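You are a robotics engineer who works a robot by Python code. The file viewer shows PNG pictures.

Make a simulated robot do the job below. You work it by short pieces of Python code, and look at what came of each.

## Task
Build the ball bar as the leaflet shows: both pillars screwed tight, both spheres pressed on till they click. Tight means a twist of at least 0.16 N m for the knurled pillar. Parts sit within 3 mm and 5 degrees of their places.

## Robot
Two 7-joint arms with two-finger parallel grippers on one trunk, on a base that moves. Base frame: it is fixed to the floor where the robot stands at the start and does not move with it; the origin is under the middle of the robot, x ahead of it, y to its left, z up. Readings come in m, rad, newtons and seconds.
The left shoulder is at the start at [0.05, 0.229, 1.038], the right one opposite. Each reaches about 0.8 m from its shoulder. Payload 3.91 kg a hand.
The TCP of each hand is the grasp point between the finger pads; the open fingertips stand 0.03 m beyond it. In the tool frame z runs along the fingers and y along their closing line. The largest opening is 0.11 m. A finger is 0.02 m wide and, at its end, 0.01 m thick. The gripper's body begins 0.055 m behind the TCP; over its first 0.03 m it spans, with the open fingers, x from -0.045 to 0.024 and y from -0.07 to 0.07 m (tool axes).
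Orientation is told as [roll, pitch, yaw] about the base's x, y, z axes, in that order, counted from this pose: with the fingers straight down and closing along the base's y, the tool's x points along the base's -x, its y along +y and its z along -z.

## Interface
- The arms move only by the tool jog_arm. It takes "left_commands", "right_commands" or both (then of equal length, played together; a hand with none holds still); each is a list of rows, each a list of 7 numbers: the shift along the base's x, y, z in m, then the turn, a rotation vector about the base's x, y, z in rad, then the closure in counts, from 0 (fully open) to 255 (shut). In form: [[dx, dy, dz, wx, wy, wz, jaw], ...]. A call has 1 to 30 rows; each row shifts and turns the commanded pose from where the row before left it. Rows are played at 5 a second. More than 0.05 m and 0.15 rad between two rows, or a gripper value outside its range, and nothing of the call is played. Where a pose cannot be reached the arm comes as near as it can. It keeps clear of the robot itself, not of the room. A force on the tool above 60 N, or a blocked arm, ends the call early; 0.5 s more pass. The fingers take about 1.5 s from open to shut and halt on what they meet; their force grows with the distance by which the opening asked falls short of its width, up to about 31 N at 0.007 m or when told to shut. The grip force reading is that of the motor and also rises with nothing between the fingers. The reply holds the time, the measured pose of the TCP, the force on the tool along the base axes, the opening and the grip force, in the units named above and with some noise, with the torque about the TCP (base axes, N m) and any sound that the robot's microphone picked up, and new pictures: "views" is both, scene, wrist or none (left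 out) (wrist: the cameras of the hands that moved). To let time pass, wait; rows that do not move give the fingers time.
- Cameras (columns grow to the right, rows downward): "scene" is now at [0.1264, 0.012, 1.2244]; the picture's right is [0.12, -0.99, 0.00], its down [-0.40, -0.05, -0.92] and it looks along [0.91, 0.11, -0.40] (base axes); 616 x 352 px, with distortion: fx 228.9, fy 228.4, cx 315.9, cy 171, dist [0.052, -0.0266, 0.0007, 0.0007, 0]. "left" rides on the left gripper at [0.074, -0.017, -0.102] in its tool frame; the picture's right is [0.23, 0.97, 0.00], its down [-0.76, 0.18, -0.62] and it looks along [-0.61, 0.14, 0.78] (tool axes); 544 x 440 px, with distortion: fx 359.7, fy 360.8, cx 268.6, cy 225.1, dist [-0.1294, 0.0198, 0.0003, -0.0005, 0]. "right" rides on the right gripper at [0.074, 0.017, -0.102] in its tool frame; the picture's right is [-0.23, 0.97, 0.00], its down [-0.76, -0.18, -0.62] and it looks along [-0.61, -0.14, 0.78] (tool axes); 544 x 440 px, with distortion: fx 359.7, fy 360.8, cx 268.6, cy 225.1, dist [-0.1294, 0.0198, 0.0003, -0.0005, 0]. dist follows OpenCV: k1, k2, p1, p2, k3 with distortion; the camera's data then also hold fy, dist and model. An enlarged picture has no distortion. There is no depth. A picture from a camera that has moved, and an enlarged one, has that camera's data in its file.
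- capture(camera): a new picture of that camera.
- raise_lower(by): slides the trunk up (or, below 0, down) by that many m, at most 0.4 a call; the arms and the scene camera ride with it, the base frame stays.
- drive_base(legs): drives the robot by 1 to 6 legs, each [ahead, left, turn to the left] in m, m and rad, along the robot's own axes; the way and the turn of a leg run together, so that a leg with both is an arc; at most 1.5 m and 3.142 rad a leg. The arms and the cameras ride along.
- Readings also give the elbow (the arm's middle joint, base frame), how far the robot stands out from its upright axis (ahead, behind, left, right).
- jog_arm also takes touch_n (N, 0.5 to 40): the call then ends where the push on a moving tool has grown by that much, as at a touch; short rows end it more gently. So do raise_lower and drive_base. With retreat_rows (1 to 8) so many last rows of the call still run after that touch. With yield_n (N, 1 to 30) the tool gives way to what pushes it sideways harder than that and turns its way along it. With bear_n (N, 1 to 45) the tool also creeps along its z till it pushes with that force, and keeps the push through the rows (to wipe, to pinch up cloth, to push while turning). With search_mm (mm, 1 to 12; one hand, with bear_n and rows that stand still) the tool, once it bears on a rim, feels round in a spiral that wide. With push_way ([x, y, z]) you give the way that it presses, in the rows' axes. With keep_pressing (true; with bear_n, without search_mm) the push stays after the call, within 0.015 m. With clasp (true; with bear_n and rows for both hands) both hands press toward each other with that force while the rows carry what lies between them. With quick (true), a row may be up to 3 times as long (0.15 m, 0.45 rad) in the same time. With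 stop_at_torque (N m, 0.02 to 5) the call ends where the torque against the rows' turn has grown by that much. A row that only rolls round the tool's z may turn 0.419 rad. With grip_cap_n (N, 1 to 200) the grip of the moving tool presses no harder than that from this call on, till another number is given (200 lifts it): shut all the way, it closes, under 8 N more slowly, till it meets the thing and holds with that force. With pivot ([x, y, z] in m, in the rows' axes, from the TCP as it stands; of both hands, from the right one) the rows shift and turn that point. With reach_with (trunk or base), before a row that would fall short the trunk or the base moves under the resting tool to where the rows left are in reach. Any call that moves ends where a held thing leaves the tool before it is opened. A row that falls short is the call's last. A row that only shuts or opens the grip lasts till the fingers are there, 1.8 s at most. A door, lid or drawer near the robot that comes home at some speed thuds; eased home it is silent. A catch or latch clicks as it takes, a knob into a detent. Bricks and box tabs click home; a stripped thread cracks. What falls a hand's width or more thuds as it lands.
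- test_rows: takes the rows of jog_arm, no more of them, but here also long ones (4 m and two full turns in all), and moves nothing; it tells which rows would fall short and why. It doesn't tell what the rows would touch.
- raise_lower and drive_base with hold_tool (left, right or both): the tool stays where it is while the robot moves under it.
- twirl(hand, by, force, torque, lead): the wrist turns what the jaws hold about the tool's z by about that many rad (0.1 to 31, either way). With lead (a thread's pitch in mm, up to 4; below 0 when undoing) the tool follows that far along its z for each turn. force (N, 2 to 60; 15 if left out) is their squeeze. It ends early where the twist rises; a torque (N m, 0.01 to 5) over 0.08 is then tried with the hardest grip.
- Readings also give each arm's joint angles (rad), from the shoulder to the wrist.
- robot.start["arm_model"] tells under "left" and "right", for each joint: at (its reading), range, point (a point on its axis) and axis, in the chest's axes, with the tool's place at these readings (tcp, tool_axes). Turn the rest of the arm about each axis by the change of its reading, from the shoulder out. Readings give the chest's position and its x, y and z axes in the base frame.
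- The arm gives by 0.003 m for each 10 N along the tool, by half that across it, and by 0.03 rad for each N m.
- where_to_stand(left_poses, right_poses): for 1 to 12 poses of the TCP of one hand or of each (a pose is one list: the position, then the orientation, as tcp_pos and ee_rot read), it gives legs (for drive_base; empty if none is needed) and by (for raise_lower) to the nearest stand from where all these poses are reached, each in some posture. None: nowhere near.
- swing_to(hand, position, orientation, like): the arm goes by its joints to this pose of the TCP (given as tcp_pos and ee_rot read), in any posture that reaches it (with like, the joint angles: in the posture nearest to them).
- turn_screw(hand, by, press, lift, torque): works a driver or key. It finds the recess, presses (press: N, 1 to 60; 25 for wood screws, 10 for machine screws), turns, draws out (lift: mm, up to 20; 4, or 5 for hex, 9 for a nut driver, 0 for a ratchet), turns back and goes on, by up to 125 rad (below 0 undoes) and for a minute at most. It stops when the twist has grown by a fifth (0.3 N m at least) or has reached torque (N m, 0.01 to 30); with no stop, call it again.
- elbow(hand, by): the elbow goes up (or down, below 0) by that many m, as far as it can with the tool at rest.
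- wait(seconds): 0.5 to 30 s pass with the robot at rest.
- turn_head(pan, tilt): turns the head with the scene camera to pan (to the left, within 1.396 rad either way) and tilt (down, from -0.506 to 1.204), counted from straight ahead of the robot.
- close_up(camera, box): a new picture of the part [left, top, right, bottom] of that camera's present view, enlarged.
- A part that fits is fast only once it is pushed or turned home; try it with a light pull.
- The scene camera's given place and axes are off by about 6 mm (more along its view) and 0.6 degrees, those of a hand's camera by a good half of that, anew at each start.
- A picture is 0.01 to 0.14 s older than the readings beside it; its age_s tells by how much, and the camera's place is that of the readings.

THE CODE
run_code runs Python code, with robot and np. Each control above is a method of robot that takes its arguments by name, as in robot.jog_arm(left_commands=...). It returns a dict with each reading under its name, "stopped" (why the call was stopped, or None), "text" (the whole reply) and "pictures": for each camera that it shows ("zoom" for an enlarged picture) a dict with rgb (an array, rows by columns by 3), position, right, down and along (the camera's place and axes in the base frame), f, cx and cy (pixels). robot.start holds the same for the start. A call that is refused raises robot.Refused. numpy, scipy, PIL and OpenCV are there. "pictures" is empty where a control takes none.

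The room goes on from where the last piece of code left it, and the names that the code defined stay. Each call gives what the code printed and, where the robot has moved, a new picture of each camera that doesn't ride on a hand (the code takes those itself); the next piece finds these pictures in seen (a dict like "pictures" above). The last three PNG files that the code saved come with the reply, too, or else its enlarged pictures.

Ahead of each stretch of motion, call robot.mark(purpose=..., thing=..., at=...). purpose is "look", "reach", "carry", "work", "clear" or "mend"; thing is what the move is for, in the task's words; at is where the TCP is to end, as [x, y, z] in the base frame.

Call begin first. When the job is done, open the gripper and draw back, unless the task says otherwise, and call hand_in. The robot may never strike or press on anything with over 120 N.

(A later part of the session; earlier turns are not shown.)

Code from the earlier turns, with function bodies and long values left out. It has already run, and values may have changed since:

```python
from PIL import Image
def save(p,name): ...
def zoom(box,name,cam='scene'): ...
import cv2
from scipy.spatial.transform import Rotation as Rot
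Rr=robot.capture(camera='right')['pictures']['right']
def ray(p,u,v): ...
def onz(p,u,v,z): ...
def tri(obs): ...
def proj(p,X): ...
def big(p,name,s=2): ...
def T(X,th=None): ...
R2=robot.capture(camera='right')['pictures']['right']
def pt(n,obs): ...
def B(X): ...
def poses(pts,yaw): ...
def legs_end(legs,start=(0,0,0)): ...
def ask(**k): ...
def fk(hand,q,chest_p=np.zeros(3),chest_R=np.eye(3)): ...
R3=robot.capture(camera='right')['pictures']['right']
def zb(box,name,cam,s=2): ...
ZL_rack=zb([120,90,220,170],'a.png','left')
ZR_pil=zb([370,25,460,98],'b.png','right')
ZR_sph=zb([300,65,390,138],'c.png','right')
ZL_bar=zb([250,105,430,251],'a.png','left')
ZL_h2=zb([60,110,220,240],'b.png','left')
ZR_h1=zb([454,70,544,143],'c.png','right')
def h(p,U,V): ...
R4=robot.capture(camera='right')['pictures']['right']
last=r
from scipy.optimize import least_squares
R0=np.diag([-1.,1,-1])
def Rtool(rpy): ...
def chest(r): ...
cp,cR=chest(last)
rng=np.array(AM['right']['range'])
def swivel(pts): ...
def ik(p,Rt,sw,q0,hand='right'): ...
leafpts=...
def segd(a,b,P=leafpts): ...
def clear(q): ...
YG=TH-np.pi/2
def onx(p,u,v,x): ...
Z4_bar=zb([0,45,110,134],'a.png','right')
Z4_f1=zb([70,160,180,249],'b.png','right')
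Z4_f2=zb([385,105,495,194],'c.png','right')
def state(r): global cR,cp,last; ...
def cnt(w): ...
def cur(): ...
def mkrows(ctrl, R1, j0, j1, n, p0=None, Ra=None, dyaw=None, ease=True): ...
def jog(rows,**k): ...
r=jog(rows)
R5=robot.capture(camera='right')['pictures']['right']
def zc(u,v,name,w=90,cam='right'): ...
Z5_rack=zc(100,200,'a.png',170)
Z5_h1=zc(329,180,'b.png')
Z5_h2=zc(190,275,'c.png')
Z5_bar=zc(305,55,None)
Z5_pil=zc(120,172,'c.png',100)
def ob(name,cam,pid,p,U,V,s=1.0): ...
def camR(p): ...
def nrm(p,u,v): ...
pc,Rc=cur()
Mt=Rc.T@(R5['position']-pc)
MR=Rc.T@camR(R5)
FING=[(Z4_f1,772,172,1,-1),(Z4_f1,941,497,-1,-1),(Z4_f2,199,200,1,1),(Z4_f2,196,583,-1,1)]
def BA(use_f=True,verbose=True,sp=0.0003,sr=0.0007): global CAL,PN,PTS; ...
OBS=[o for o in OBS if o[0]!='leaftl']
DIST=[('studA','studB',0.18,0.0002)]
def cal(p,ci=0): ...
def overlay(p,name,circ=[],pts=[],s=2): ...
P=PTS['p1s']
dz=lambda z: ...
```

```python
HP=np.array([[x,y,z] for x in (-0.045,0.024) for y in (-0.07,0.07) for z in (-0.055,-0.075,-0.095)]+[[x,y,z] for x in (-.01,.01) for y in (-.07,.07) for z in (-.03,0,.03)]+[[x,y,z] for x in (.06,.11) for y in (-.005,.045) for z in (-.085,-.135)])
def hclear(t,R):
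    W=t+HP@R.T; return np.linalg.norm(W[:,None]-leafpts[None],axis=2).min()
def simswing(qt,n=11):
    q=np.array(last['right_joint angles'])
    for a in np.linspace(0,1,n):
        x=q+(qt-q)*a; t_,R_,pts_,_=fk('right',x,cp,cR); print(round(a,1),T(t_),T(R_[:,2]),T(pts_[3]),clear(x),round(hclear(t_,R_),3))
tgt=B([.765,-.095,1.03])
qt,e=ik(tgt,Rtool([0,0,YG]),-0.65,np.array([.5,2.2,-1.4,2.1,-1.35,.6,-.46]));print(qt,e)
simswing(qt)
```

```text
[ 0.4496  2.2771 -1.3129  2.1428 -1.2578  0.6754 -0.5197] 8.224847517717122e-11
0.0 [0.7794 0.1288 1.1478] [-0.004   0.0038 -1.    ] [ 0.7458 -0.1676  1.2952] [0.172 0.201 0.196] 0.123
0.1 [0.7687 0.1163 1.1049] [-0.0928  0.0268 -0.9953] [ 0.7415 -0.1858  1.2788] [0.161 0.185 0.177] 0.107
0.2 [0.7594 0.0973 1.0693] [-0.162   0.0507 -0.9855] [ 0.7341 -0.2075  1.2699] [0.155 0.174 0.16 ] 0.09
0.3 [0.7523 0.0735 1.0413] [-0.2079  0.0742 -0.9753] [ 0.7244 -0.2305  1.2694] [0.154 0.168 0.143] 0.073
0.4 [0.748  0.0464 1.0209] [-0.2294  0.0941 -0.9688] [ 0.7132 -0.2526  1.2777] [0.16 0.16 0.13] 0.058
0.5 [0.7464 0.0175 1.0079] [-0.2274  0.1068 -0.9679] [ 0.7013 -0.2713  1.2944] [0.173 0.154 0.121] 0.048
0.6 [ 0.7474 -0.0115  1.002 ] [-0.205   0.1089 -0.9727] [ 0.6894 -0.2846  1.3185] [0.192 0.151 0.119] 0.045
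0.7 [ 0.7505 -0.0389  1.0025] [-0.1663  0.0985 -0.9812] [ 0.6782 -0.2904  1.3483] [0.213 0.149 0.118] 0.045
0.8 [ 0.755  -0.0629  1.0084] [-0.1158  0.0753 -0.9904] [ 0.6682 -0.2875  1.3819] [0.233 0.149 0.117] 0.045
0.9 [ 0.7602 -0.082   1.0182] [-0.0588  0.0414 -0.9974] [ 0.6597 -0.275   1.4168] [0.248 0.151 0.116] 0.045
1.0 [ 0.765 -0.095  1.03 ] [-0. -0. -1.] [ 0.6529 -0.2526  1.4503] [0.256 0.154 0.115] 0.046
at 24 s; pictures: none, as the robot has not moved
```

```python
o,w=ray(cal(ZL_rack,1),826/2,238/2); o2,wa=ray(cal(ZR_pil),0,335); _,wb=ray(cal(ZR_pil),544,19); n=np.cross(wa,wb)
LT=o+w*((o2-o)@n)/(w@n); print('leaflet top corner',T(LT))
assert T(LT)[0]<0.66 and LT[2]<1.13
tgt=B([.78,-.095,1.03])
qt,e=ik(tgt,Rtool([0,0,YG]),-0.65,qt);print(qt,e)
r=robot.swing_to(hand='right',position=[float(v) for v in tgt],orientation=[0,0,float(YG)],like=[float(v) for v in qt]); state(r)
R6=robot.capture(camera='right')['pictures']['right']; big(R6,'a.png')
def zat(X,name,w=90,p=None):
    u,v=proj(cal(p),X)[0]; return zc(u,v,name,w)
Z6_p1=zat(PTS['p1']-dz(.02),'b.png',130,R6)
Z6_p2=zat((PTS['p2']+PTS['s1'])/2,'c.png',130,R6)
```

```text
leaflet top corner [ 0.642  -0.0164  1.1306]
Traceback (most recent call last):
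  File "code26", line 4, in <module>
    assert T(LT)[0]<0.66 and LT[2]<1.13
           ^^^^^^^^^^^^^^^^^^^^^^^^^^^^
AssertionError
at 24 s; pictures: none, as the robot has not moved
```

```python
leafpts=np.array([B([0.505+(0.648-0.505)*a,y,0.85+(1.132-0.85)*a]) for a in np.linspace(0,1,24) for y in np.linspace(-0.445,-0.014,44)])
tgt=B([.78,-.095,1.03])
qt,e=ik(tgt,Rtool([0,0,YG]),-0.65,qt);print(qt,e)
q=np.array(last['right_joint angles'])
mc=min(hclear(*fk('right',q+(qt-q)*a,cp,cR)[:2]) for a in np.linspace(0,1,21)); print(mc); assert mc>0.04
r=robot.swing_to(hand='right',position=[float(v) for v in tgt],orientation=[0,0,float(YG)],like=[float(v) for v in qt]); state(r)
R6=robot.capture(camera='right')['pictures']['right']; big(R6,'a.png')
def zat(X,name,w=90,p=None):
    u,v=proj(cal(p),X)[0]; return zc(u,v,name,w)
Z6_p1=zat(PTS['p1']-dz(.02),'b.png',130,R6)
Z6_p2=zat((PTS['p2']+PTS['s1'])/2,'c.png',130,R6)
```

```text
[ 0.438   2.2578 -1.3001  2.0851 -1.2116  0.6897 -0.5742] 2.9825382504480864e-09
0.057800151459689204
t 28.3 stop None | tcpT [ 0.7788 -0.095   1.0307] rot [0.001, 0.002, -1.244] F [-0.1, -0.6, 0.4] M [-0.01, 0.01, 0.01] w 0.1101 0.1
   q [ 0.422  2.258 -1.295  2.084 -1.201  0.679 -0.578] sw -0.64 elbowT [ 0.6591 -0.2478  1.4495] clear [0.255 0.165 0.13 ] chest z 1.2802
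at 28 s; pictures: scene, a.png, b.png, c.png
```

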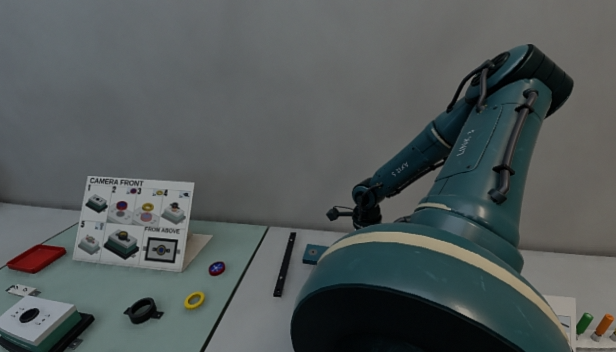

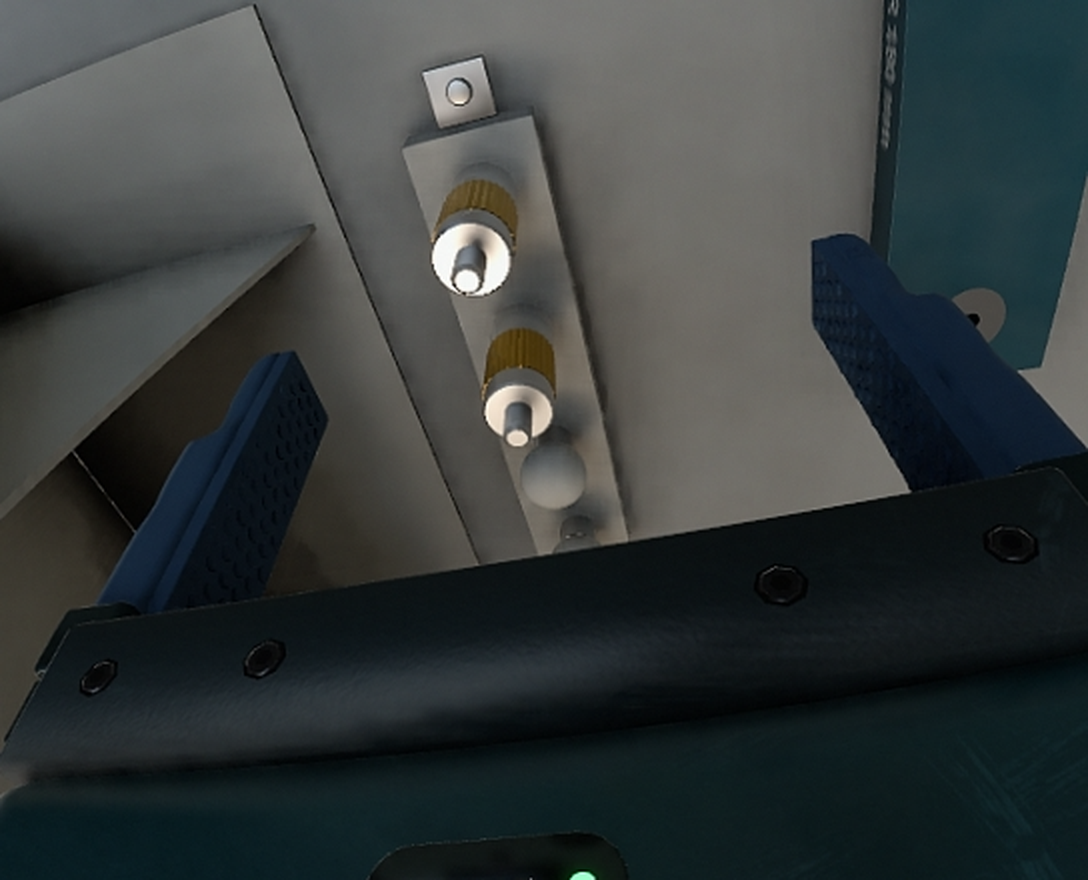

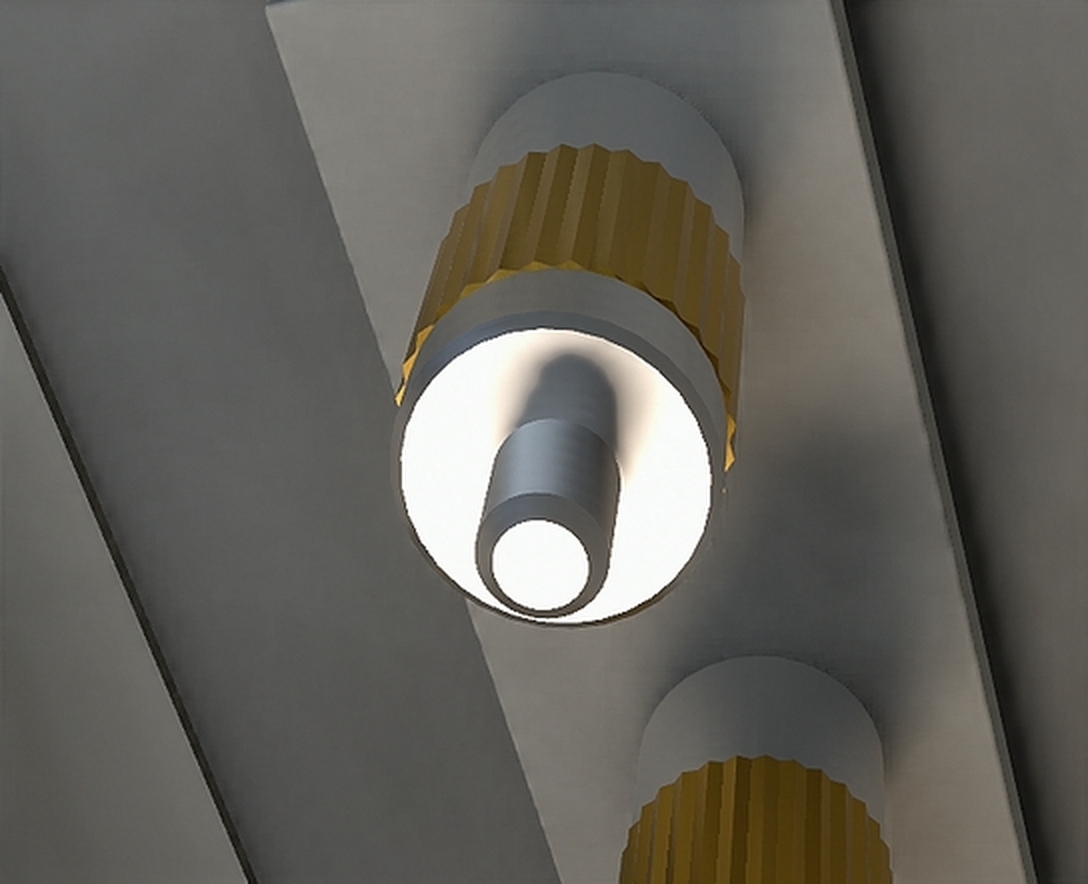

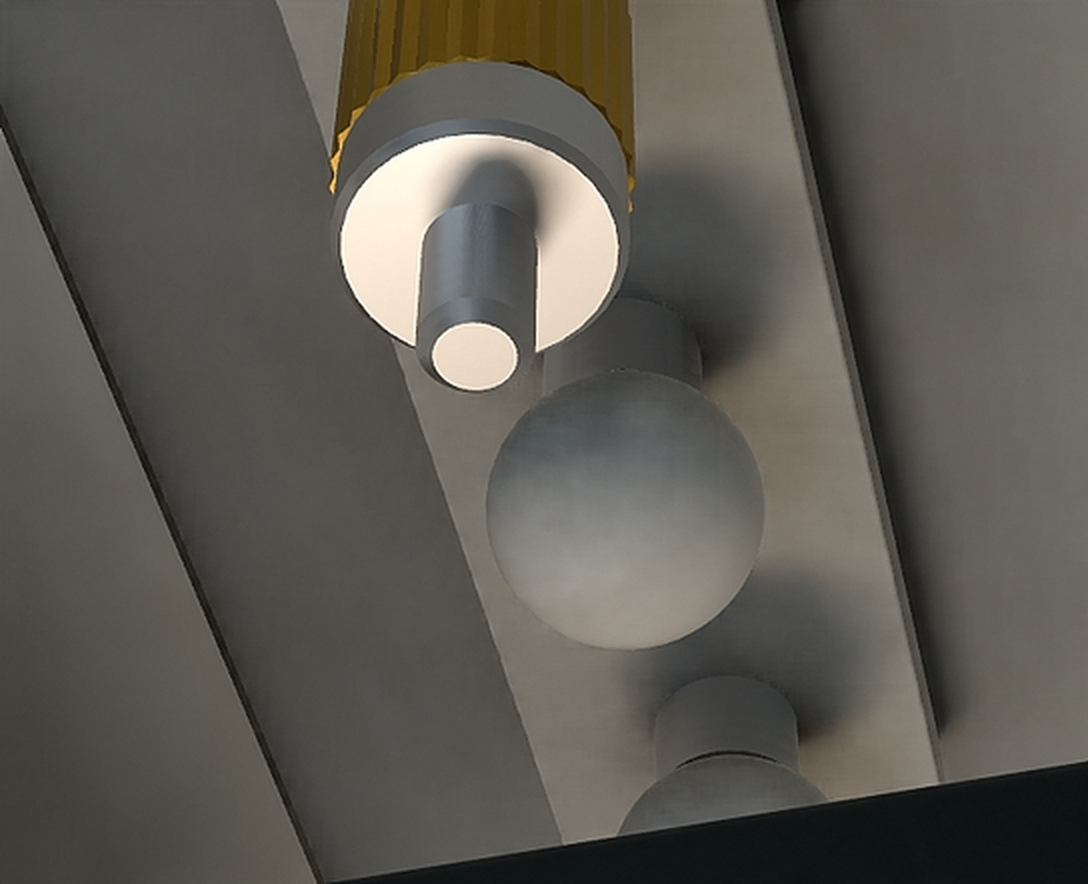

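```python
print(proj(cal(Z6_p1),PTS['p1'])*2,proj(cal(Z6_p2),PTS['p2'])*2)
ob('p1','R',6,Z6_p1,541,565);ob('p1s','R',6,Z6_p1,556,477,1.5);ob('p2','R',6,Z6_p2,474.5,356.5);ob('s1','R',6,Z6_p2,626,510)
ob('boltL','R',6,R6,459.5,93,0.5);ob('rackc','R',6,R6,531,115,0.7)
Z6_h2=zat(PTS['h2'],'a.png',90,R6)
BA()
```

```text
[[529.4073 563.2668]] [[462.8522 350.4847]]
chi2 24.626754510427826 dof 62
calR [-0.0013  0.0013 -0.0017  0.0008 -0.009   0.0019] tool [ 0.0004 -0.0013 -0.0021] sd [0.0004 0.0006 0.0012 0.0013 0.0012 0.001 ] fg [-0.0003 -0.      0.0002]
p1 [ 0.752  -0.1066  0.9379] [0.0004 0.0005 0.0013]
p2 [ 0.7516 -0.1666  0.9383] [0.0004 0.0005 0.0013]
p1s [ 0.7519 -0.1063  0.9229] [0.0004 0.0005 0.0013]
boltL [ 0.752  -0.0695  0.853 ] [0.0004 0.0005 0.0014]
boltR [ 0.7506 -0.3237  0.8534] [0.0009 0.0006 0.002 ]
s2 [ 0.7505 -0.2863  0.8897] [0.0005 0.0006 0.0014]
s1 [ 0.7511 -0.2266  0.8893] [0.0004 0.0006 0.0014]
h1 [0.9567 0.0588 0.8681] [0.0008 0.0006 0.0016]
h2 [ 0.9415 -0.2009  0.8689] [0.0013 0.0011 0.002 ]
bc1 [0.9187 0.091  0.8675] [0.0008 0.0005 0.0016]
bc1b [0.9186 0.091  0.8482] [0.0008 0.0006 0.0017]
bc2 [ 0.8997 -0.2275  0.8694] [0.0011 0.0012 0.0019]
bc3 [0.9979 0.0864 0.868 ] [0.0022 0.0006 0.0031]
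barA [0.7952 0.1426 0.8576] [0.0006 0.0004 0.0019]
studA [0.8359 0.1444 0.8636] [0.0008 0.0005 0.002 ]
studB [1.0157 0.154  0.8647] [0.0008 0.0007 0.0017]
rackc [ 0.7767 -0.0816  0.863 ] [0.0005 0.0006 0.0015]
at 28 s; pictures: a.png
```

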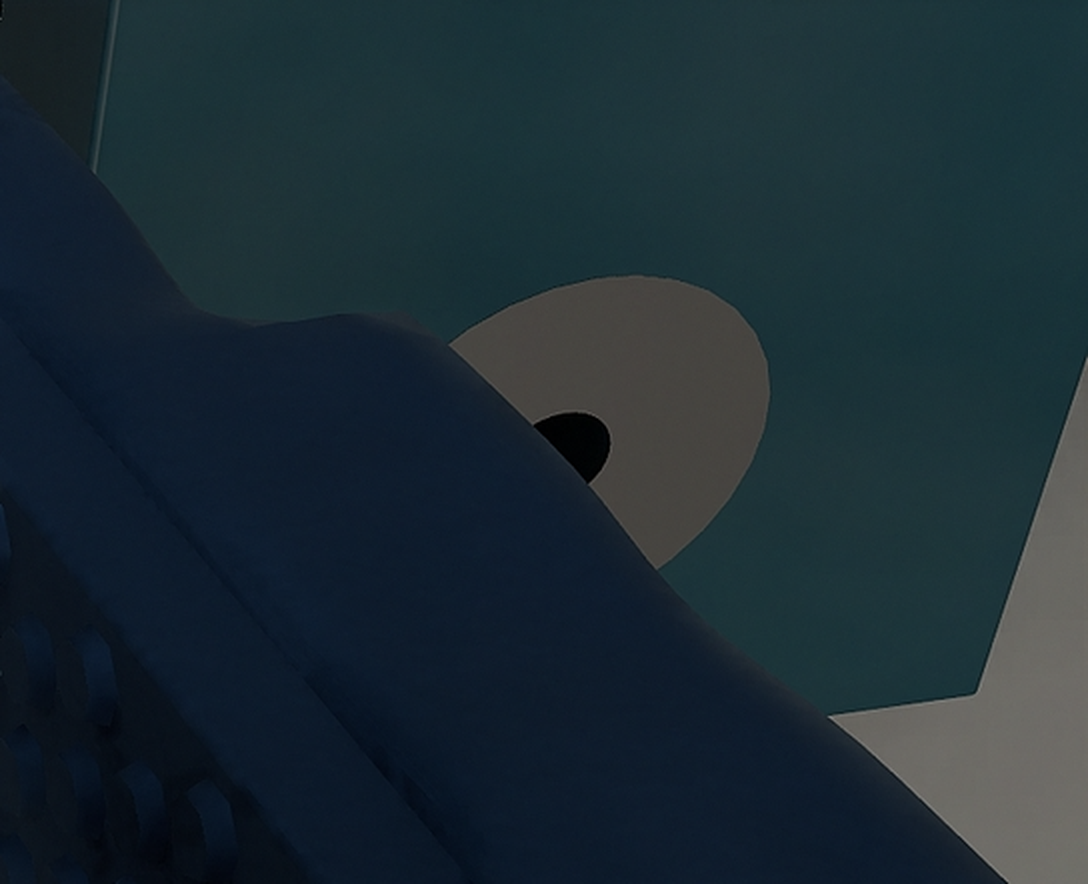

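```python
G1=PTS['p1'].copy()
def at(P,z): return np.array([P[0],P[1],z])
rows=mkrows([at(G1,1.0),at(G1,0.96)],Rtool([0,0,YG]),0,cnt(0.05),7)
r=jog(rows)
R7=robot.capture(camera='right')['pictures']['right']; save(R7,'a.png')
Z7_p1=zat(PTS['p1']-dz(.012),'b.png',130,R7)
print(proj(cal(Z7_p1),PTS['p1'])*2)
```

```text
t 30.0 stop None | tcpT [ 0.7516 -0.1097  0.9583] rot [-0.001, -0.003, -1.24] F [-0.2, 0.4, -0.4] M [0.02, -0.04, 0.02] w 0.0499 0.1
   q [ 0.274  2.11  -1.381  2.105 -1.48   0.44  -0.33 ] sw -0.48 elbowT [ 0.6972 -0.2223  1.4177] clear [0.242 0.107 0.103] chest z 1.2802
   extra {"right joints allow a turn about the tool's z of": [5.76, -2.618]}
[[540.8187 569.4458]]
at 30 s; pictures: scene, a.png, b.png
```

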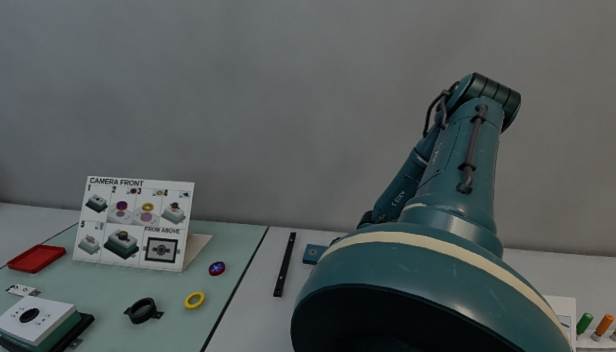

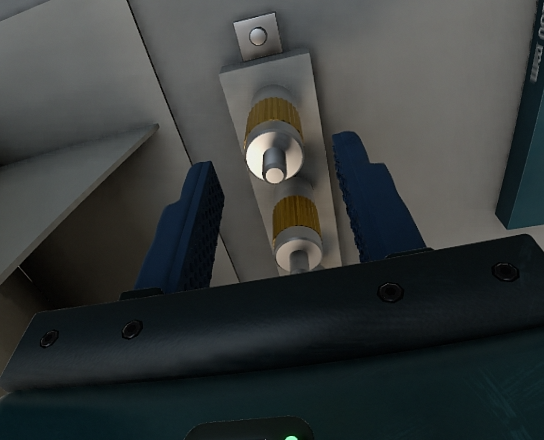

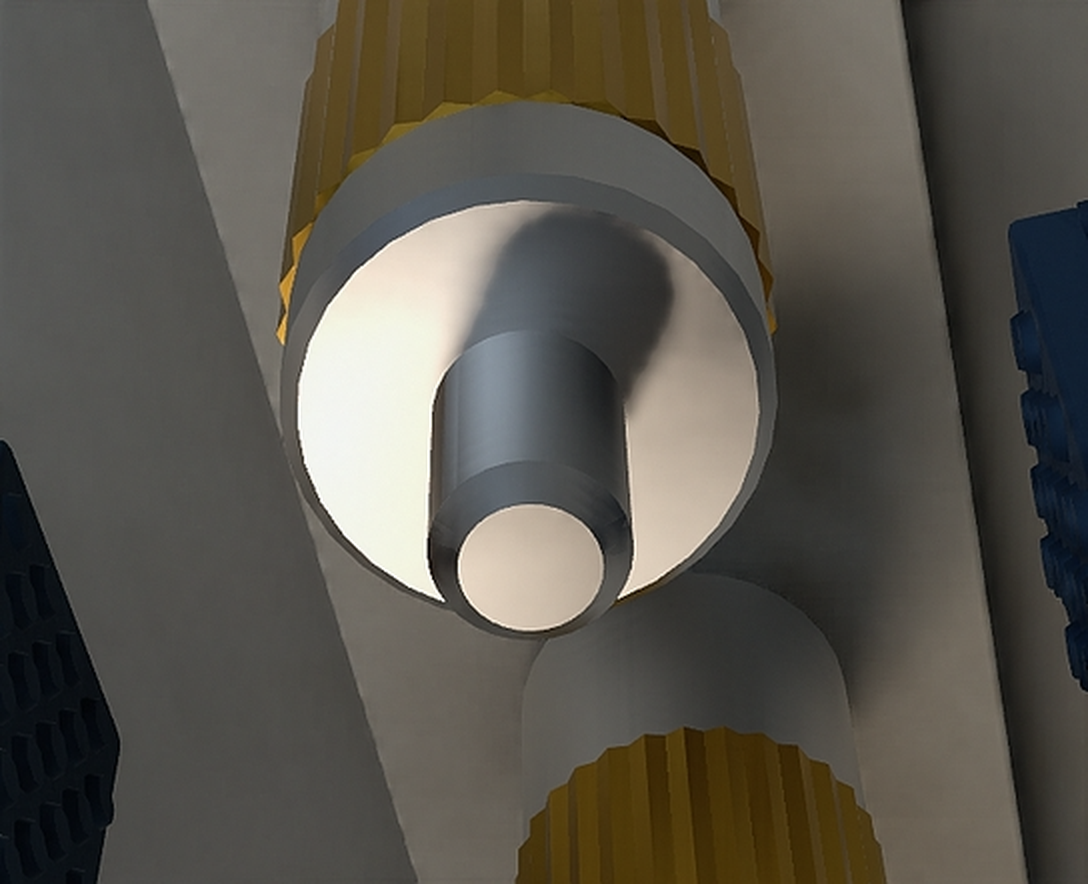

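```python
def tcp_of(p):
    Rt=camR(p)@MR.T; return np.array(p['position'])-Rt@Mt,Rt
pc,Rc=cur(); print(Rc.T@(R7['position']-pc),Rot.from_matrix(Rc.T@camR(R7)@MR.T).as_rotvec())
for i in range(3):
    p=robot.capture(camera='right'); print(p.keys() if i==0 else '',p['text'][:200]); print(T(tcp_of(p['pictures']['right'])[0]))
print(T(tcp_of(R7)[0]),T(tcp_of(Z7_p1)[0]),T(tcp_of(R6)[0]))
ob('p1','R',7,Z7_p1,531,567);ob('p1s','R',7,Z7_p1,529,417,3)
ob('boltL','R',7,R7,258.3*2,36.5*2,0.5);ob('rackc','R',7,R7,311*2,52*2,1)
BA()
```

```text
[ 0.075   0.017  -0.1015] [ 0.0023 -0.0013  0.0006]
dict_keys(['stopped', 'text', 'taken', 'pictures']) taken
[ 0.7515 -0.1082  0.9585]
 taken
[ 0.7515 -0.1082  0.9585]
 taken
[ 0.7515 -0.1082  0.9585]
[ 0.7515 -0.1082  0.9585] [ 0.7515 -0.1082  0.9585] [ 0.7796 -0.0955  1.0318]
chi2 32.345545449104634 dof 70
calR [-0.0013  0.0012 -0.0018  0.0006 -0.0089  0.0018] tool [ 0.0004 -0.0012 -0.0022] sd [0.0004 0.0006 0.0011 0.0012 0.0012 0.001 ] fg [-0.0003 -0.      0.0002]
p1 [ 0.7519 -0.1063  0.9383] [0.0003 0.0005 0.0012]
p2 [ 0.7515 -0.1663  0.9386] [0.0003 0.0005 0.0012]
p1s [ 0.7518 -0.1061  0.9232] [0.0003 0.0005 0.0013]
boltL [ 0.752  -0.0692  0.8533] [0.0004 0.0004 0.0013]
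boltR [ 0.7506 -0.3234  0.8536] [0.0008 0.0006 0.002 ]
s2 [ 0.7505 -0.286   0.89  ] [0.0005 0.0006 0.0014]
s1 [ 0.7511 -0.2263  0.8896] [0.0004 0.0005 0.0013]
h1 [0.9564 0.059  0.8686] [0.0008 0.0006 0.0016]
h2 [ 0.9413 -0.2006  0.8693] [0.0013 0.0011 0.002 ]
bc1 [0.9185 0.0912 0.868 ] [0.0007 0.0005 0.0016]
bc1b [0.9184 0.0912 0.8487] [0.0007 0.0005 0.0016]
bc2 [ 0.8996 -0.2271  0.8698] [0.0011 0.0012 0.0019]
bc3 [0.9976 0.0866 0.8685] [0.0022 0.0006 0.0031]
barA [0.7951 0.1427 0.8579] [0.0006 0.0004 0.0019]
studA [0.8358 0.1445 0.864 ] [0.0008 0.0005 0.002 ]
studB [1.0156 0.1541 0.865 ] [0.0008 0.0007 0.0017]
rackc [ 0.7768 -0.0814  0.8632] [0.0004 0.0005 0.0015]
at 30 s; pictures: none, as the robot has not moved
```

```python
rd=[(Rr,[0.4043,-0.0995,1.1676],[0,-.001,-.001]),(R2,[0.4046,-0.0995,1.4106],[0,-.001,-.001]),(R3,[0.6255,-0.1,1.4101],[0,-.001,.001]),(R4,[0.3248,0.4041,1.4119],[0,-.002,1.565]),(R5,B([0.779,0.1279,1.1494]),[0,.004,-.203]),(R6,B([0.7788,-0.095,1.0307]),[.001,.002,-1.244]),(R7,last['right_tcp_pos'],last['right_ee_rot'])]
ms=[];rs=[]
for p,t_,e_ in rd:
    Rc=Rtool(e_); ms.append(Rc.T@(p['position']-np.array(t_))); rs.append(Rot.from_matrix(Rc.T@camR(p)@MR.T).as_rotvec()); print(ms[-1],rs[-1])
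print(np.mean(ms,0),np.mean(rs,0))
MR=Rot.from_rotvec(np.mean(rs,0)).as_matrix()@MR; print(MR.T)
Mt=np.clip(np.mean(ms,0),[.0736,.0166,-.1024],[.0744,.0174,-.1016])
BA(verbose=False,sp=0.0005,sr=0.001); print(CAL[0],MR@CAL[0,:3]); 
for k,v in PN.items(): print(k,v)
print(T(PTS['p1']),T(PTS['p1s']))
def intool(p,U,V,zt):
    c=CAL[0]; d=MR@Rot.from_rotvec(c[3:]).as_matrix()@np.r_[nrm(p,U/2,V/2),1]; o=Mt+MR@c[:3]
    return o+d*(zt-o[2])/d[2]
print(intool(Z7_p1,531,567,0.9584-PTS['p1'][2]),intool(Z7_p1,529,417,0.9584-PTS['p1s'][2]))
print(T(tcp_of(R7)[0]),T(fk('right',np.array(last['right_joint angles']),cp,cR)[0]))
```

```text
[ 0.0751  0.0157 -0.1032] [ 0.001  -0.001  -0.0006]
[ 0.0733  0.0162 -0.1026] [-0.0002  0.0004 -0.0003]
[ 0.0738  0.0165 -0.1033] [ 0.002   0.0005 -0.0007]
[ 0.0746  0.0198 -0.101 ] [ 0.0011 -0.001  -0.0001]
[ 0.0734  0.0168 -0.1015] [0. 0. 0.]
[ 0.0729  0.018  -0.1025] [ 0.003  -0.0009  0.0003]
[ 0.075   0.017  -0.1015] [ 0.0023 -0.0013  0.0006]
[ 0.074   0.0171 -0.1022] [ 0.0013 -0.0005 -0.0001]
[[-0.2276  0.9738 -0.0003]
 [-0.7618 -0.1782 -0.6228]
 [-0.6065 -0.1415  0.7824]]
[-0.0013  0.0013 -0.0016  0.0007 -0.0088  0.0014] [ 0.0003 -0.0013 -0.0021]
('L', 3) [-0.     -0.     -0.     -0.0002 -0.      0.0001]
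('R', 3) [ 0.0003  0.0002 -0.0002 -0.0003  0.0008  0.0009]
('R', 5) [ 0.0002 -0.     -0.0003 -0.      0.0005 -0.0006]
('R', 4) [-0.0002 -0.0002 -0.0002  0.0006 -0.0008  0.    ]
('R', 6) [-0.0004 -0.0002  0.0002  0.0001 -0.0006  0.    ]
('R', 7) [ 0.0003  0.      0.0003 -0.0002  0.     -0.0002]
[ 0.7519 -0.1062  0.9386] [ 0.7519 -0.106   0.9235]
[0.0023 0.0003 0.0198] [0.0024 0.0003 0.0349]
[ 0.7513 -0.1087  0.9577] [ 0.7525 -0.1075  0.9571]
at 30 s; pictures: none, as the robot has not moved
```

```python
def rel(dT,n,j0,j1=None,w=(0,0,0),first=True):
    # relative move in table axes; sideways part comes early
    j1=j0 if j1 is None else j1
    d=B(dT); u=np.linspace(0,1,n+1); s=0.5*u+0.5*(3*u**2-2*u**3); sl=1-(1-s)**2 if first else s
    return [[float(d[0]*(sl[i+1]-sl[i])),float(d[1]*(sl[i+1]-sl[i])),float(d[2]*(s[i+1]-s[i]))]+[float(a*(sl[i+1]-sl[i])) for a in w]+[float(j0+(j1-j0)*u[i+1])] for i in range(n)]
r=jog(rel([0.0003,0.0022,-0.052],5,cnt(0.05),cnt(0.04)))
def look(name='a.png'):
    p=robot.capture(camera='right')['pictures']['right']
    if name: save(p,name)
    t_,R_=tcp_of(p); print('cam tcp',T(t_),Rot.from_matrix(R_@R0.T).as_euler('xyz'),'fk',T(fk('right',np.array(last['right_joint angles']),cp,cR)[0])); return p
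R8=look()
Z8=zc(272,235,'b.png',200)
```

```text
t 31.8 stop None | tcpT [ 0.7526 -0.104   0.9089] rot [-0.001, -0.003, -1.24] F [0.0, -0.8, -0.3] M [-0.02, -0.01, 0.02] w 0.039 0.1
   q [ 0.216  1.946 -1.384  2.011 -1.669  0.396 -0.155] sw -0.46 elbowT [ 0.7179 -0.2113  1.3746] clear [0.221 0.099 0.105] chest z 1.2802
   extra {"right joints allow a turn about the tool's z of": [3.142, -2.793]}
cam tcp [ 0.7515 -0.1058  0.907 ] [-0.0013 -0.0046 -1.2395] fk [ 0.7524 -0.1042  0.9059]
at 32 s; pictures: scene, a.png, b.png
```

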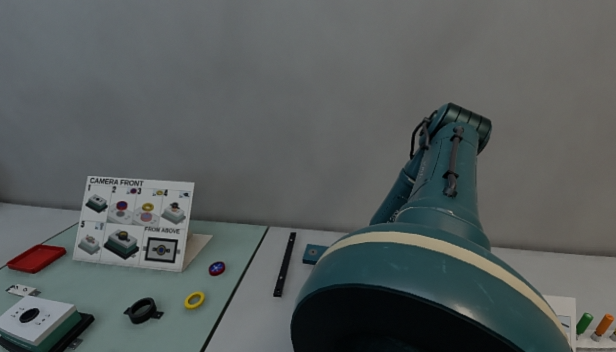

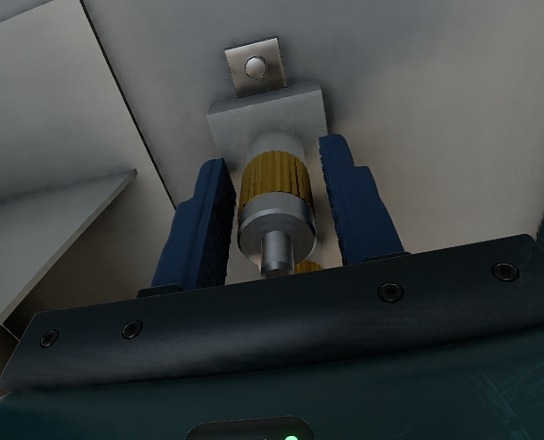

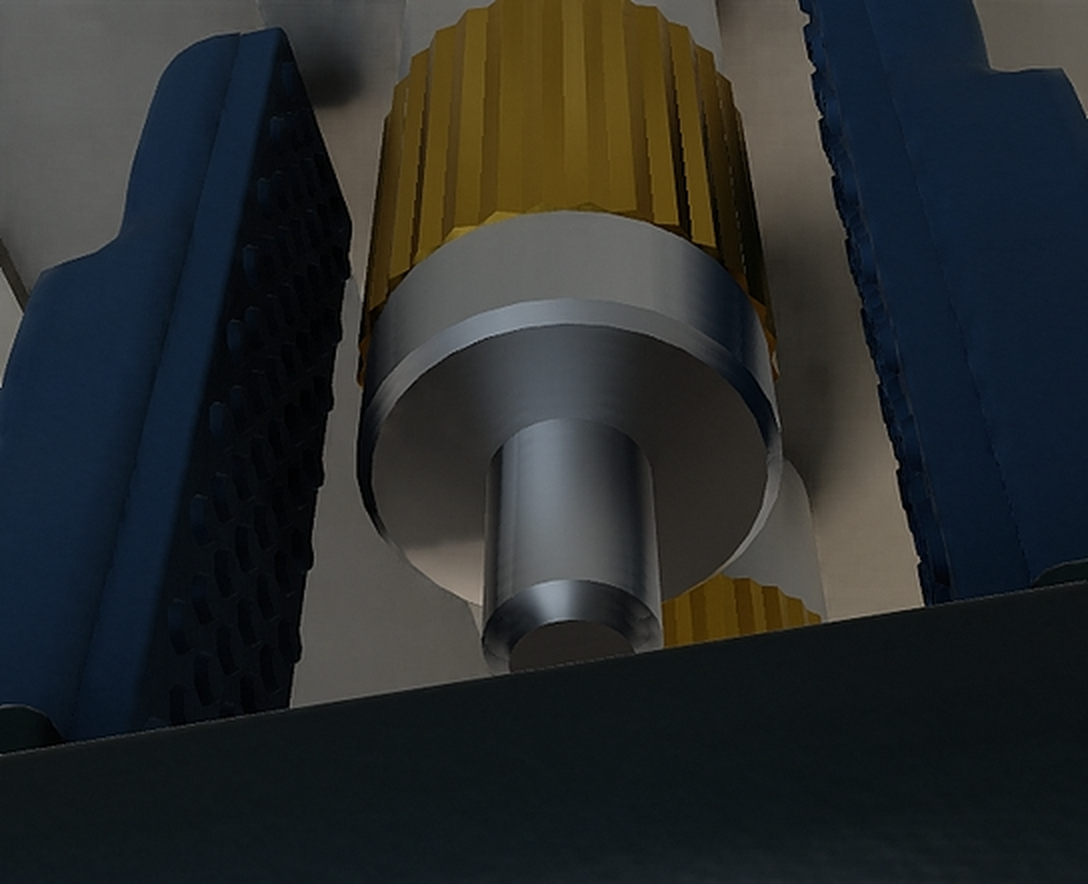

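```python
def fitcirc(p,uv,zt):
    P=np.array([intool(p,U,V,zt)[:2] for U,V in uv])
    s=least_squares(lambda x:np.linalg.norm(P-x[:2],axis=1)-x[2],[*P.mean(0),0.01],x_scale=1e-3); return s.x,np.abs(s.fun).max()
print('ref',fitcirc(Z7_p1,[(298,410),(529,200),(759,415),(350,540),(700,552),(362,265),(700,268)],0.0349))
sh=[(372,470),(560,323),(765,470),(400,555),(735,556),(430,370),(700,367)]
for zt in (-0.018,-0.0165,-0.015): print(zt,fitcirc(Z8,sh,zt))
for z in (0.907,):
    print('bolt',intool(R8,256*2,67.5*2,z-PTS['boltL'][2]),T(PTS['boltL']-PTS['p1s']))
```

```text
ref (array([0.0023, 0.0003, 0.0121]), np.float64(0.00012838966234327356))
-0.018 (array([-0.0001,  0.0001,  0.0118]), np.float64(0.00024005445057406587))
-0.0165 (array([-0.0014, -0.0002,  0.012 ]), np.float64(0.000244225818928202))
-0.015 (array([-0.0027, -0.0005,  0.0122]), np.float64(0.0002483972031307128))
bolt [0.0366 0.0004 0.0533] [ 0.0001  0.0368 -0.0698]
at 32 s; pictures: none, as the robot has not moved
```

```python
r=jog([[0,0,0,0,0,0,255]])
robot.mark(purpose='carry',thing='first pillar',at=[float(v) for v in at(PTS['h1'],0.92)])
r=jog(rel([0,0,0.03],4,255),touch_n=10)
R9=look()
Z9=zc(272,195,'b.png',210)
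```

```text
t 32.3 stop None | tcpT [ 0.7526 -0.104   0.9088] rot [-0.001, -0.003, -1.24] F [0.7, -0.2, 0.6] M [-0.01, -0.01, 0.0] w 0.0258 31.3
   q [ 0.216  1.946 -1.384  2.011 -1.669  0.396 -0.155] sw -0.46 elbowT [ 0.7179 -0.2113  1.3746] clear [0.221 0.099 0.105] chest z 1.2802
   extra {'left_mean force': [-0.39, -0.38, -0.13], 'right_mean force': [-0.22, -0.19, 0.09], "right joints allow a turn about the tool's z of": [3.142, -2.793]}
t 33.9 stop None | tcpT [ 0.7535 -0.1043  0.9385] rot [-0.001, -0.003, -1.24] F [-0.3, -0.3, -1.4] M [0.0, 0.01, 0.02] w 0.0258 30.7
   q [ 0.237  2.042 -1.37   2.066 -1.55   0.421 -0.26 ] sw -0.47 elbowT [ 0.7042 -0.2171  1.3994] clear [0.234 0.104 0.104] chest z 1.2802
   extra {"right joints allow a turn about the tool's z of": [5.934, -2.618]}
cam tcp [ 0.754  -0.1063  0.9373] [-0.0021 -0.0037 -1.2384] fk [ 0.7535 -0.1049  0.9364]
at 34 s; pictures: scene, a.png, b.png
```

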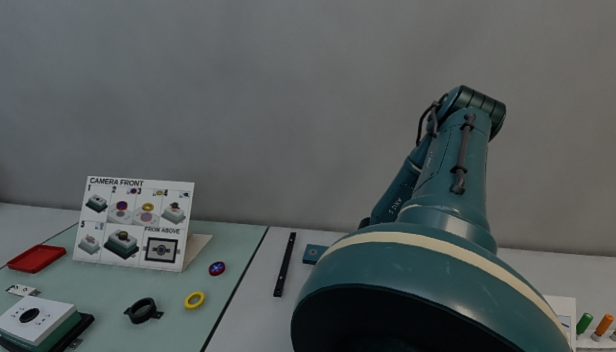

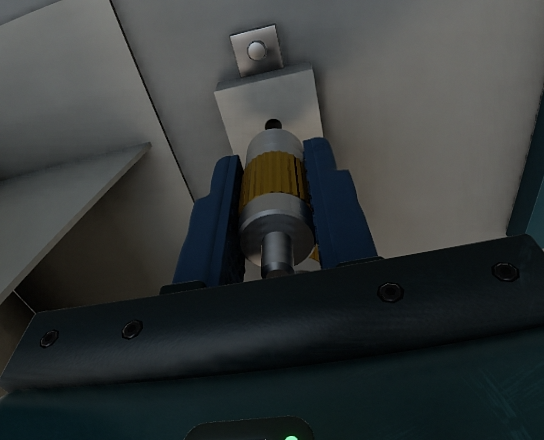

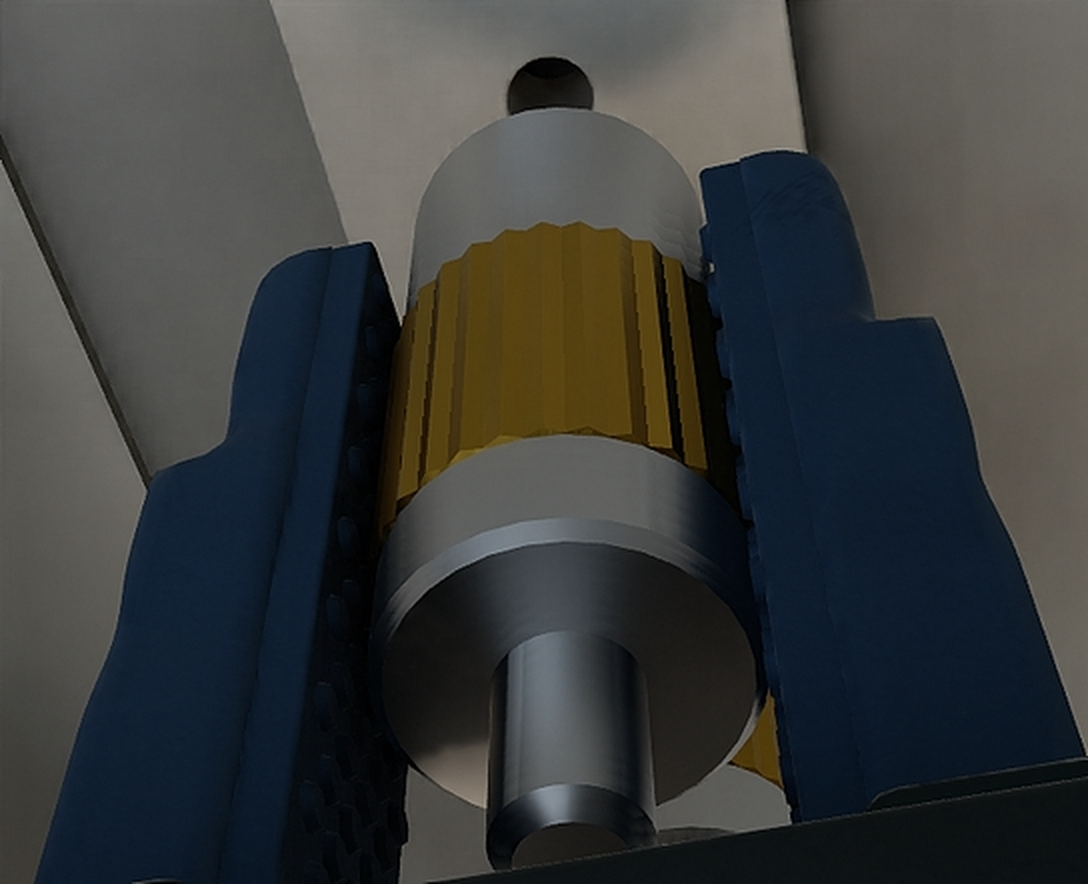

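```python
sh9=[(383,680),(565,540),(757,680),(410,765),(728,765),(440,585),(695,582)]
bt9=[(415,215),(455,148),(505,116),(555,107),(610,115),(660,146),(692,195)]
for zt in (-0.018,-0.0165): print(zt,fitcirc(Z9,sh9,zt),fitcirc(Z9,bt9,zt+0.0595), intool(Z9,550,98,zt+0.09))
for sw in (-0.7,-0.9):
  for z in (0.975,0.912):
    qt,e=ik(at(PTS['h1'],z),Rtool([0,0,YG]),sw,np.array([1.54,1.28,-2.27,.93,-1.09,1,-.8]));print(sw,z,qt,e,clear(qt))
qt,e=ik(at(PTS['h1'],0.975),Rtool([0,0,YG]),-0.9,qt)
simswing(qt)
p0=cur()[0]
rows=mkrows([p0+B([.05,.03,.05]),at(PTS['h1'],0.99),at(PTS['h1'],0.96)],Rtool([0,0,YG]),255,255,14)
print(robot.test_rows(right_commands=rows+[[0,0,-0.025,0,0,0,255]]*2)['text'])
```

```text
-0.018 (array([-0.0006,  0.0002,  0.012 ]), np.float64(0.00031034678492892695)) (array([0.0003, 0.    , 0.0127]), np.float64(0.00011895166384026136)) [ 0.0009 -0.0003  0.072 ]
-0.0165 (array([-0.0019, -0.0001,  0.0122]), np.float64(0.0003157396076735614)) (array([-0.0004, -0.0001,  0.0128]), np.float64(0.00012017526848369896)) [ 0.0003 -0.0004  0.0735]
-0.7 0.975 [ 1.8516  1.2667 -2.5656  0.9273 -1.0096  1.0873 -0.8639] 0.0646929681883085 [0.17  0.203 0.327]
-0.7 0.912 [ 1.6558  1.2192 -2.563   0.9082 -0.8762  0.9204 -0.9031] 4.77699615606819e-10 [0.158 0.185 0.315]
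-0.9 0.975 [ 1.9258  1.3206 -2.5656  1.0115 -1.1095  1.0911 -0.803 ] 0.017870153932017206 [0.172 0.205 0.318]
-0.9 0.912 [ 1.4673  1.282  -2.2034  0.9082 -1.0901  0.9945 -0.8427] 2.1834948594948935e-10 [0.147 0.174 0.315]
0.0 [ 0.7535 -0.1049  0.9364] [-0.0029 -0.0061 -1.    ] [ 0.7042 -0.216   1.4009] [0.234 0.104 0.104] 0.077
0.1 [ 0.7724 -0.1082  0.919 ] [-0.0104 -0.0038 -0.9999] [ 0.7075 -0.2317  1.3746] [0.222 0.118 0.125] 0.1
0.2 [ 0.7871 -0.1061  0.9007] [-0.0305 -0.0032 -0.9995] [ 0.7119 -0.2392  1.3474] [0.208 0.128 0.146] 0.122
0.3 [ 0.7999 -0.0978  0.8835] [-0.0566 -0.0038 -0.9984] [ 0.7173 -0.2388  1.3215] [0.191 0.135 0.167] 0.141
0.4 [ 0.8129 -0.0835  0.87  ] [-0.0823 -0.0057 -0.9966] [ 0.7236 -0.2311  1.2987] [0.175 0.14  0.188] 0.161
0.5 [ 0.828  -0.0639  0.8623] [-0.1021 -0.009  -0.9947] [ 0.7303 -0.2172  1.2808] [0.163 0.146 0.208] 0.179
0.6 [ 0.8465 -0.0403  0.8624] [-0.1114 -0.0132 -0.9937] [ 0.737  -0.1986  1.2691] [0.154 0.152 0.228] 0.197
0.7 [ 0.8692 -0.0141  0.8721] [-0.1073 -0.0169 -0.9941] [ 0.7433 -0.1771  1.2644] [0.151 0.161 0.246] 0.213
0.8 [0.8961 0.0128 0.893 ] [-0.088  -0.0178 -0.996 ] [ 0.7484 -0.1545  1.2673] [0.153 0.173 0.267] 0.227
0.9 [0.9264 0.0385 0.9264] [-0.0534 -0.0137 -0.9985] [ 0.7518 -0.1327  1.2776] [0.16  0.187 0.292] 0.238
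1.0 [0.9586 0.0605 0.973 ] [-0.0041 -0.0024 -1.    ] [ 0.753  -0.1136  1.2948] [0.172 0.205 0.318] 0.251
every row is in reach
at 34 s; pictures: scene
```

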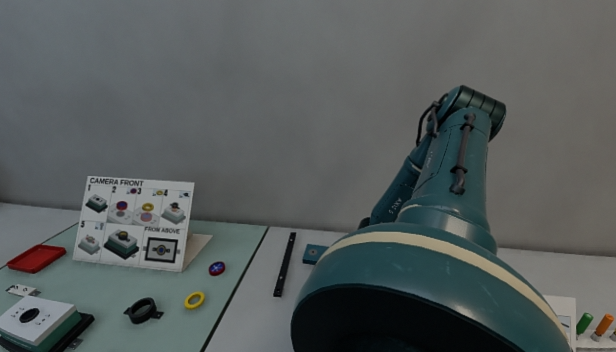

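```python
def jac(q):
    t,R,pts,axs=fk('right',q,cp,cR)
    return t,R,np.vstack([np.cross(axs,t-pts).T,axs.T])
def simrows(q0,rows,show=True,Wt=None):
    q=np.array(q0,float); t,R,_=jac(q); out=[]
    Wt=np.ones(7) if Wt is None else Wt
    for row in rows:
        for k in range(4):
            t=t+np.array(row[:3])/4; R=Rot.from_rotvec(np.array(row[3:6])/4).as_matrix()@R
            for it in range(4):
                t1,R1,J=jac(q); e=np.r_[t-t1,Rot.from_matrix(R@R1.T).as_rotvec()]
                free=Wt.copy()
                for rep in range(2):
                    Jf=J*free; dq=free*(Jf.T@np.linalg.solve(Jf@Jf.T+1e-6*np.eye(6),e))
                    free[(q+dq<rng[:,0]+.03)|(q+dq>rng[:,1]-.03)]=0
                q=q+dq
        out.append(q.copy())
        if show:
            pts=fk('right',q,cp,cR)[2]; print(T(t),np.round(q,2),'sw %.2f'%swivel(pts),'ez %.3f'%pts[3][2],clear(q),round(hclear(t,R),3),'err %.4f'%np.linalg.norm(e))
    return out
qa=[0.422,2.258,-1.295,2.084,-1.201,0.679,-0.578]
print(simrows(qa,[list(B([-.027,-.013,-.072])/4)+[0,0,0,0]]*4,False)[-1],'real [0.274 2.11 -1.381 2.105 -1.48 0.44 -0.33]')
qs=[2.239,0.414,-1.47,1.386,-0.988,2.011,-2.0]
rr=mkrows([B([.68,.27,1.30]),B([.78,.13,1.15])],Rtool([0,0,-0.2]),0,0,17,p0=np.array([.3248,.4041,1.4119]),Ra=Rtool([0,0,1.565]))
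print(simrows(qs,rr,False)[-1],'real [2.262 1.51 -2.11 1.801 -1.494 1.705 -1.089]')
o=simrows(last['right_joint angles'],rows+[[0,0,-0.025,0,0,0,255]]*2)
```

```text
[ 0.2835  2.1106 -1.3886  2.104  -1.4761  0.4396 -0.3326] real [0.274 2.11 -1.381 2.105 -1.48 0.44 -0.33]
[ 0.5013  1.2935 -0.1125  1.7941 -1.7356  2.011  -1.1007] real [2.262 1.51 -2.11 1.801 -1.494 1.705 -1.089]
[ 0.7605 -0.1005  0.9426] [ 0.25  2.05 -1.35  2.05 -1.49  0.45 -0.31] sw -0.49 ez 1.403 [0.235 0.112 0.111] 0.081 err 0.0000
[ 0.7711 -0.0932  0.9499] [ 0.28  2.05 -1.33  2.02 -1.43  0.5  -0.37] sw -0.53 ez 1.403 [0.235 0.123 0.122] 0.087 err 0.0000
[ 0.7857 -0.0825  0.9574] [ 0.3   2.04 -1.29  1.98 -1.37  0.56 -0.42] sw -0.59 ez 1.400 [0.234 0.139 0.136] 0.097 err 0.0000
[ 0.8042 -0.0684  0.9645] [ 0.32  2.01 -1.24  1.91 -1.32  0.64 -0.47] sw -0.66 ez 1.393 [0.231 0.157 0.155] 0.11 err 0.0000
[ 0.8258 -0.0512  0.9704] [ 0.33  1.97 -1.17  1.83 -1.29  0.73 -0.51] sw -0.73 ez 1.380 [0.224 0.176 0.176] 0.127 err 0.0000
[ 0.8495 -0.032   0.9747] [ 0.34  1.9  -1.09  1.72 -1.28  0.83 -0.54] sw -0.82 ez 1.363 [0.215 0.193 0.2  ] 0.146 err 0.0000
[ 0.8736 -0.012   0.9772] [ 0.34  1.82 -1.    1.6  -1.3   0.94 -0.56] sw -0.93 ez 1.341 [0.202 0.203 0.224] 0.167 err 0.0000
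[0.8965 0.0073 0.9778] [ 0.35  1.72 -0.9   1.47 -1.35  1.05 -0.59] sw -1.05 ez 1.313 [0.185 0.202 0.248] 0.188 err 0.0000
[0.9168 0.0244 0.9766] [ 0.39  1.61 -0.82  1.34 -1.42  1.16 -0.62] sw -1.20 ez 1.284 [0.165 0.188 0.27 ] 0.208 err 0.0000
[0.933  0.0384 0.9739] [ 0.44  1.51 -0.76  1.22 -1.51  1.26 -0.66] sw -1.33 ez 1.257 [0.146 0.168 0.288] 0.224 err 0.0000
[0.9448 0.0485 0.9702] [ 0.5   1.43 -0.74  1.13 -1.59  1.31 -0.69] sw -1.44 ez 1.238 [0.132 0.153 0.302] 0.237 err 0.0000
[0.952  0.0547 0.9659] [ 0.55  1.38 -0.73  1.06 -1.63  1.34 -0.72] sw -1.50 ez 1.226 [0.123 0.144 0.31 ] 0.246 err 0.0000
[0.9554 0.0577 0.9616] [ 0.57  1.35 -0.73  1.02 -1.65  1.35 -0.74] sw -1.53 ez 1.220 [0.119 0.139 0.314] 0.251 err 0.0000
[0.9563 0.0584 0.9579] [ 0.57  1.34 -0.73  1.01 -1.66  1.35 -0.75] sw -1.53 ez 1.217 [0.117 0.137 0.315] 0.253 err 0.0000
[0.9563 0.0584 0.9329] [ 0.55  1.3  -0.74  0.96 -1.67  1.3  -0.77] sw -1.53 ez 1.205 [0.107 0.127 0.315] 0.262 err 0.0000
[0.9563 0.0584 0.9079] [ 0.55  1.24 -0.75  0.89 -1.68  1.26 -0.79] sw -1.53 ez 1.192 [0.096 0.116 0.316] 0.272 err 0.0000
at 34 s; pictures: none, as the robot has not moved
```

```python
p0=(tcp_of(R9)[0]+cur()[0])/2
rows=mkrows([p0+B([.05,.03,.05]),at(PTS['h1'],0.99),at(PTS['h1'],0.962)],Rtool([0,0,YG]),255,255,13,p0=p0)
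r=jog(rows[:7])
if r['right_elbow'][2]>1.30 and not r['stopped']:
    r=jog(rows[7:])
R10=look()
Z10=zat(PTS['h1'],'b.png',130,R10)
print(proj(cal(Z10),PTS['h1'])*2)
```

```text
t 35.6 stop stopped in row 6 (right hand): the held thing left the tool; the commanded pose is now the measured one | tcpT [ 0.8495 -0.0303  0.9759] rot [-0.003, -0.003, -1.24] F [0.6, -0.1, 0.9] M [0.01, 0.02, 0.01] w 0.0 24.0
   q [ 0.326  1.901 -1.075  1.712 -1.278  0.838 -0.539] sw -0.83 elbowT [ 0.7197 -0.2165  1.3626] clear [0.215 0.194 0.201] chest z 1.2802
   extra {"right joints allow a turn about the tool's z of": [5.061, -2.443], 'stopped in row 6 (right hand)': 'the held thing left the tool; the commanded pose is now the measured one'}
cam tcp [ 0.8505 -0.0304  0.9757] [-0.0046 -0.0042 -1.2392] fk [ 0.8511 -0.0305  0.9752]
[[ 654.471  -990.5546]]
at 36 s; pictures: scene, a.png, b.png
```

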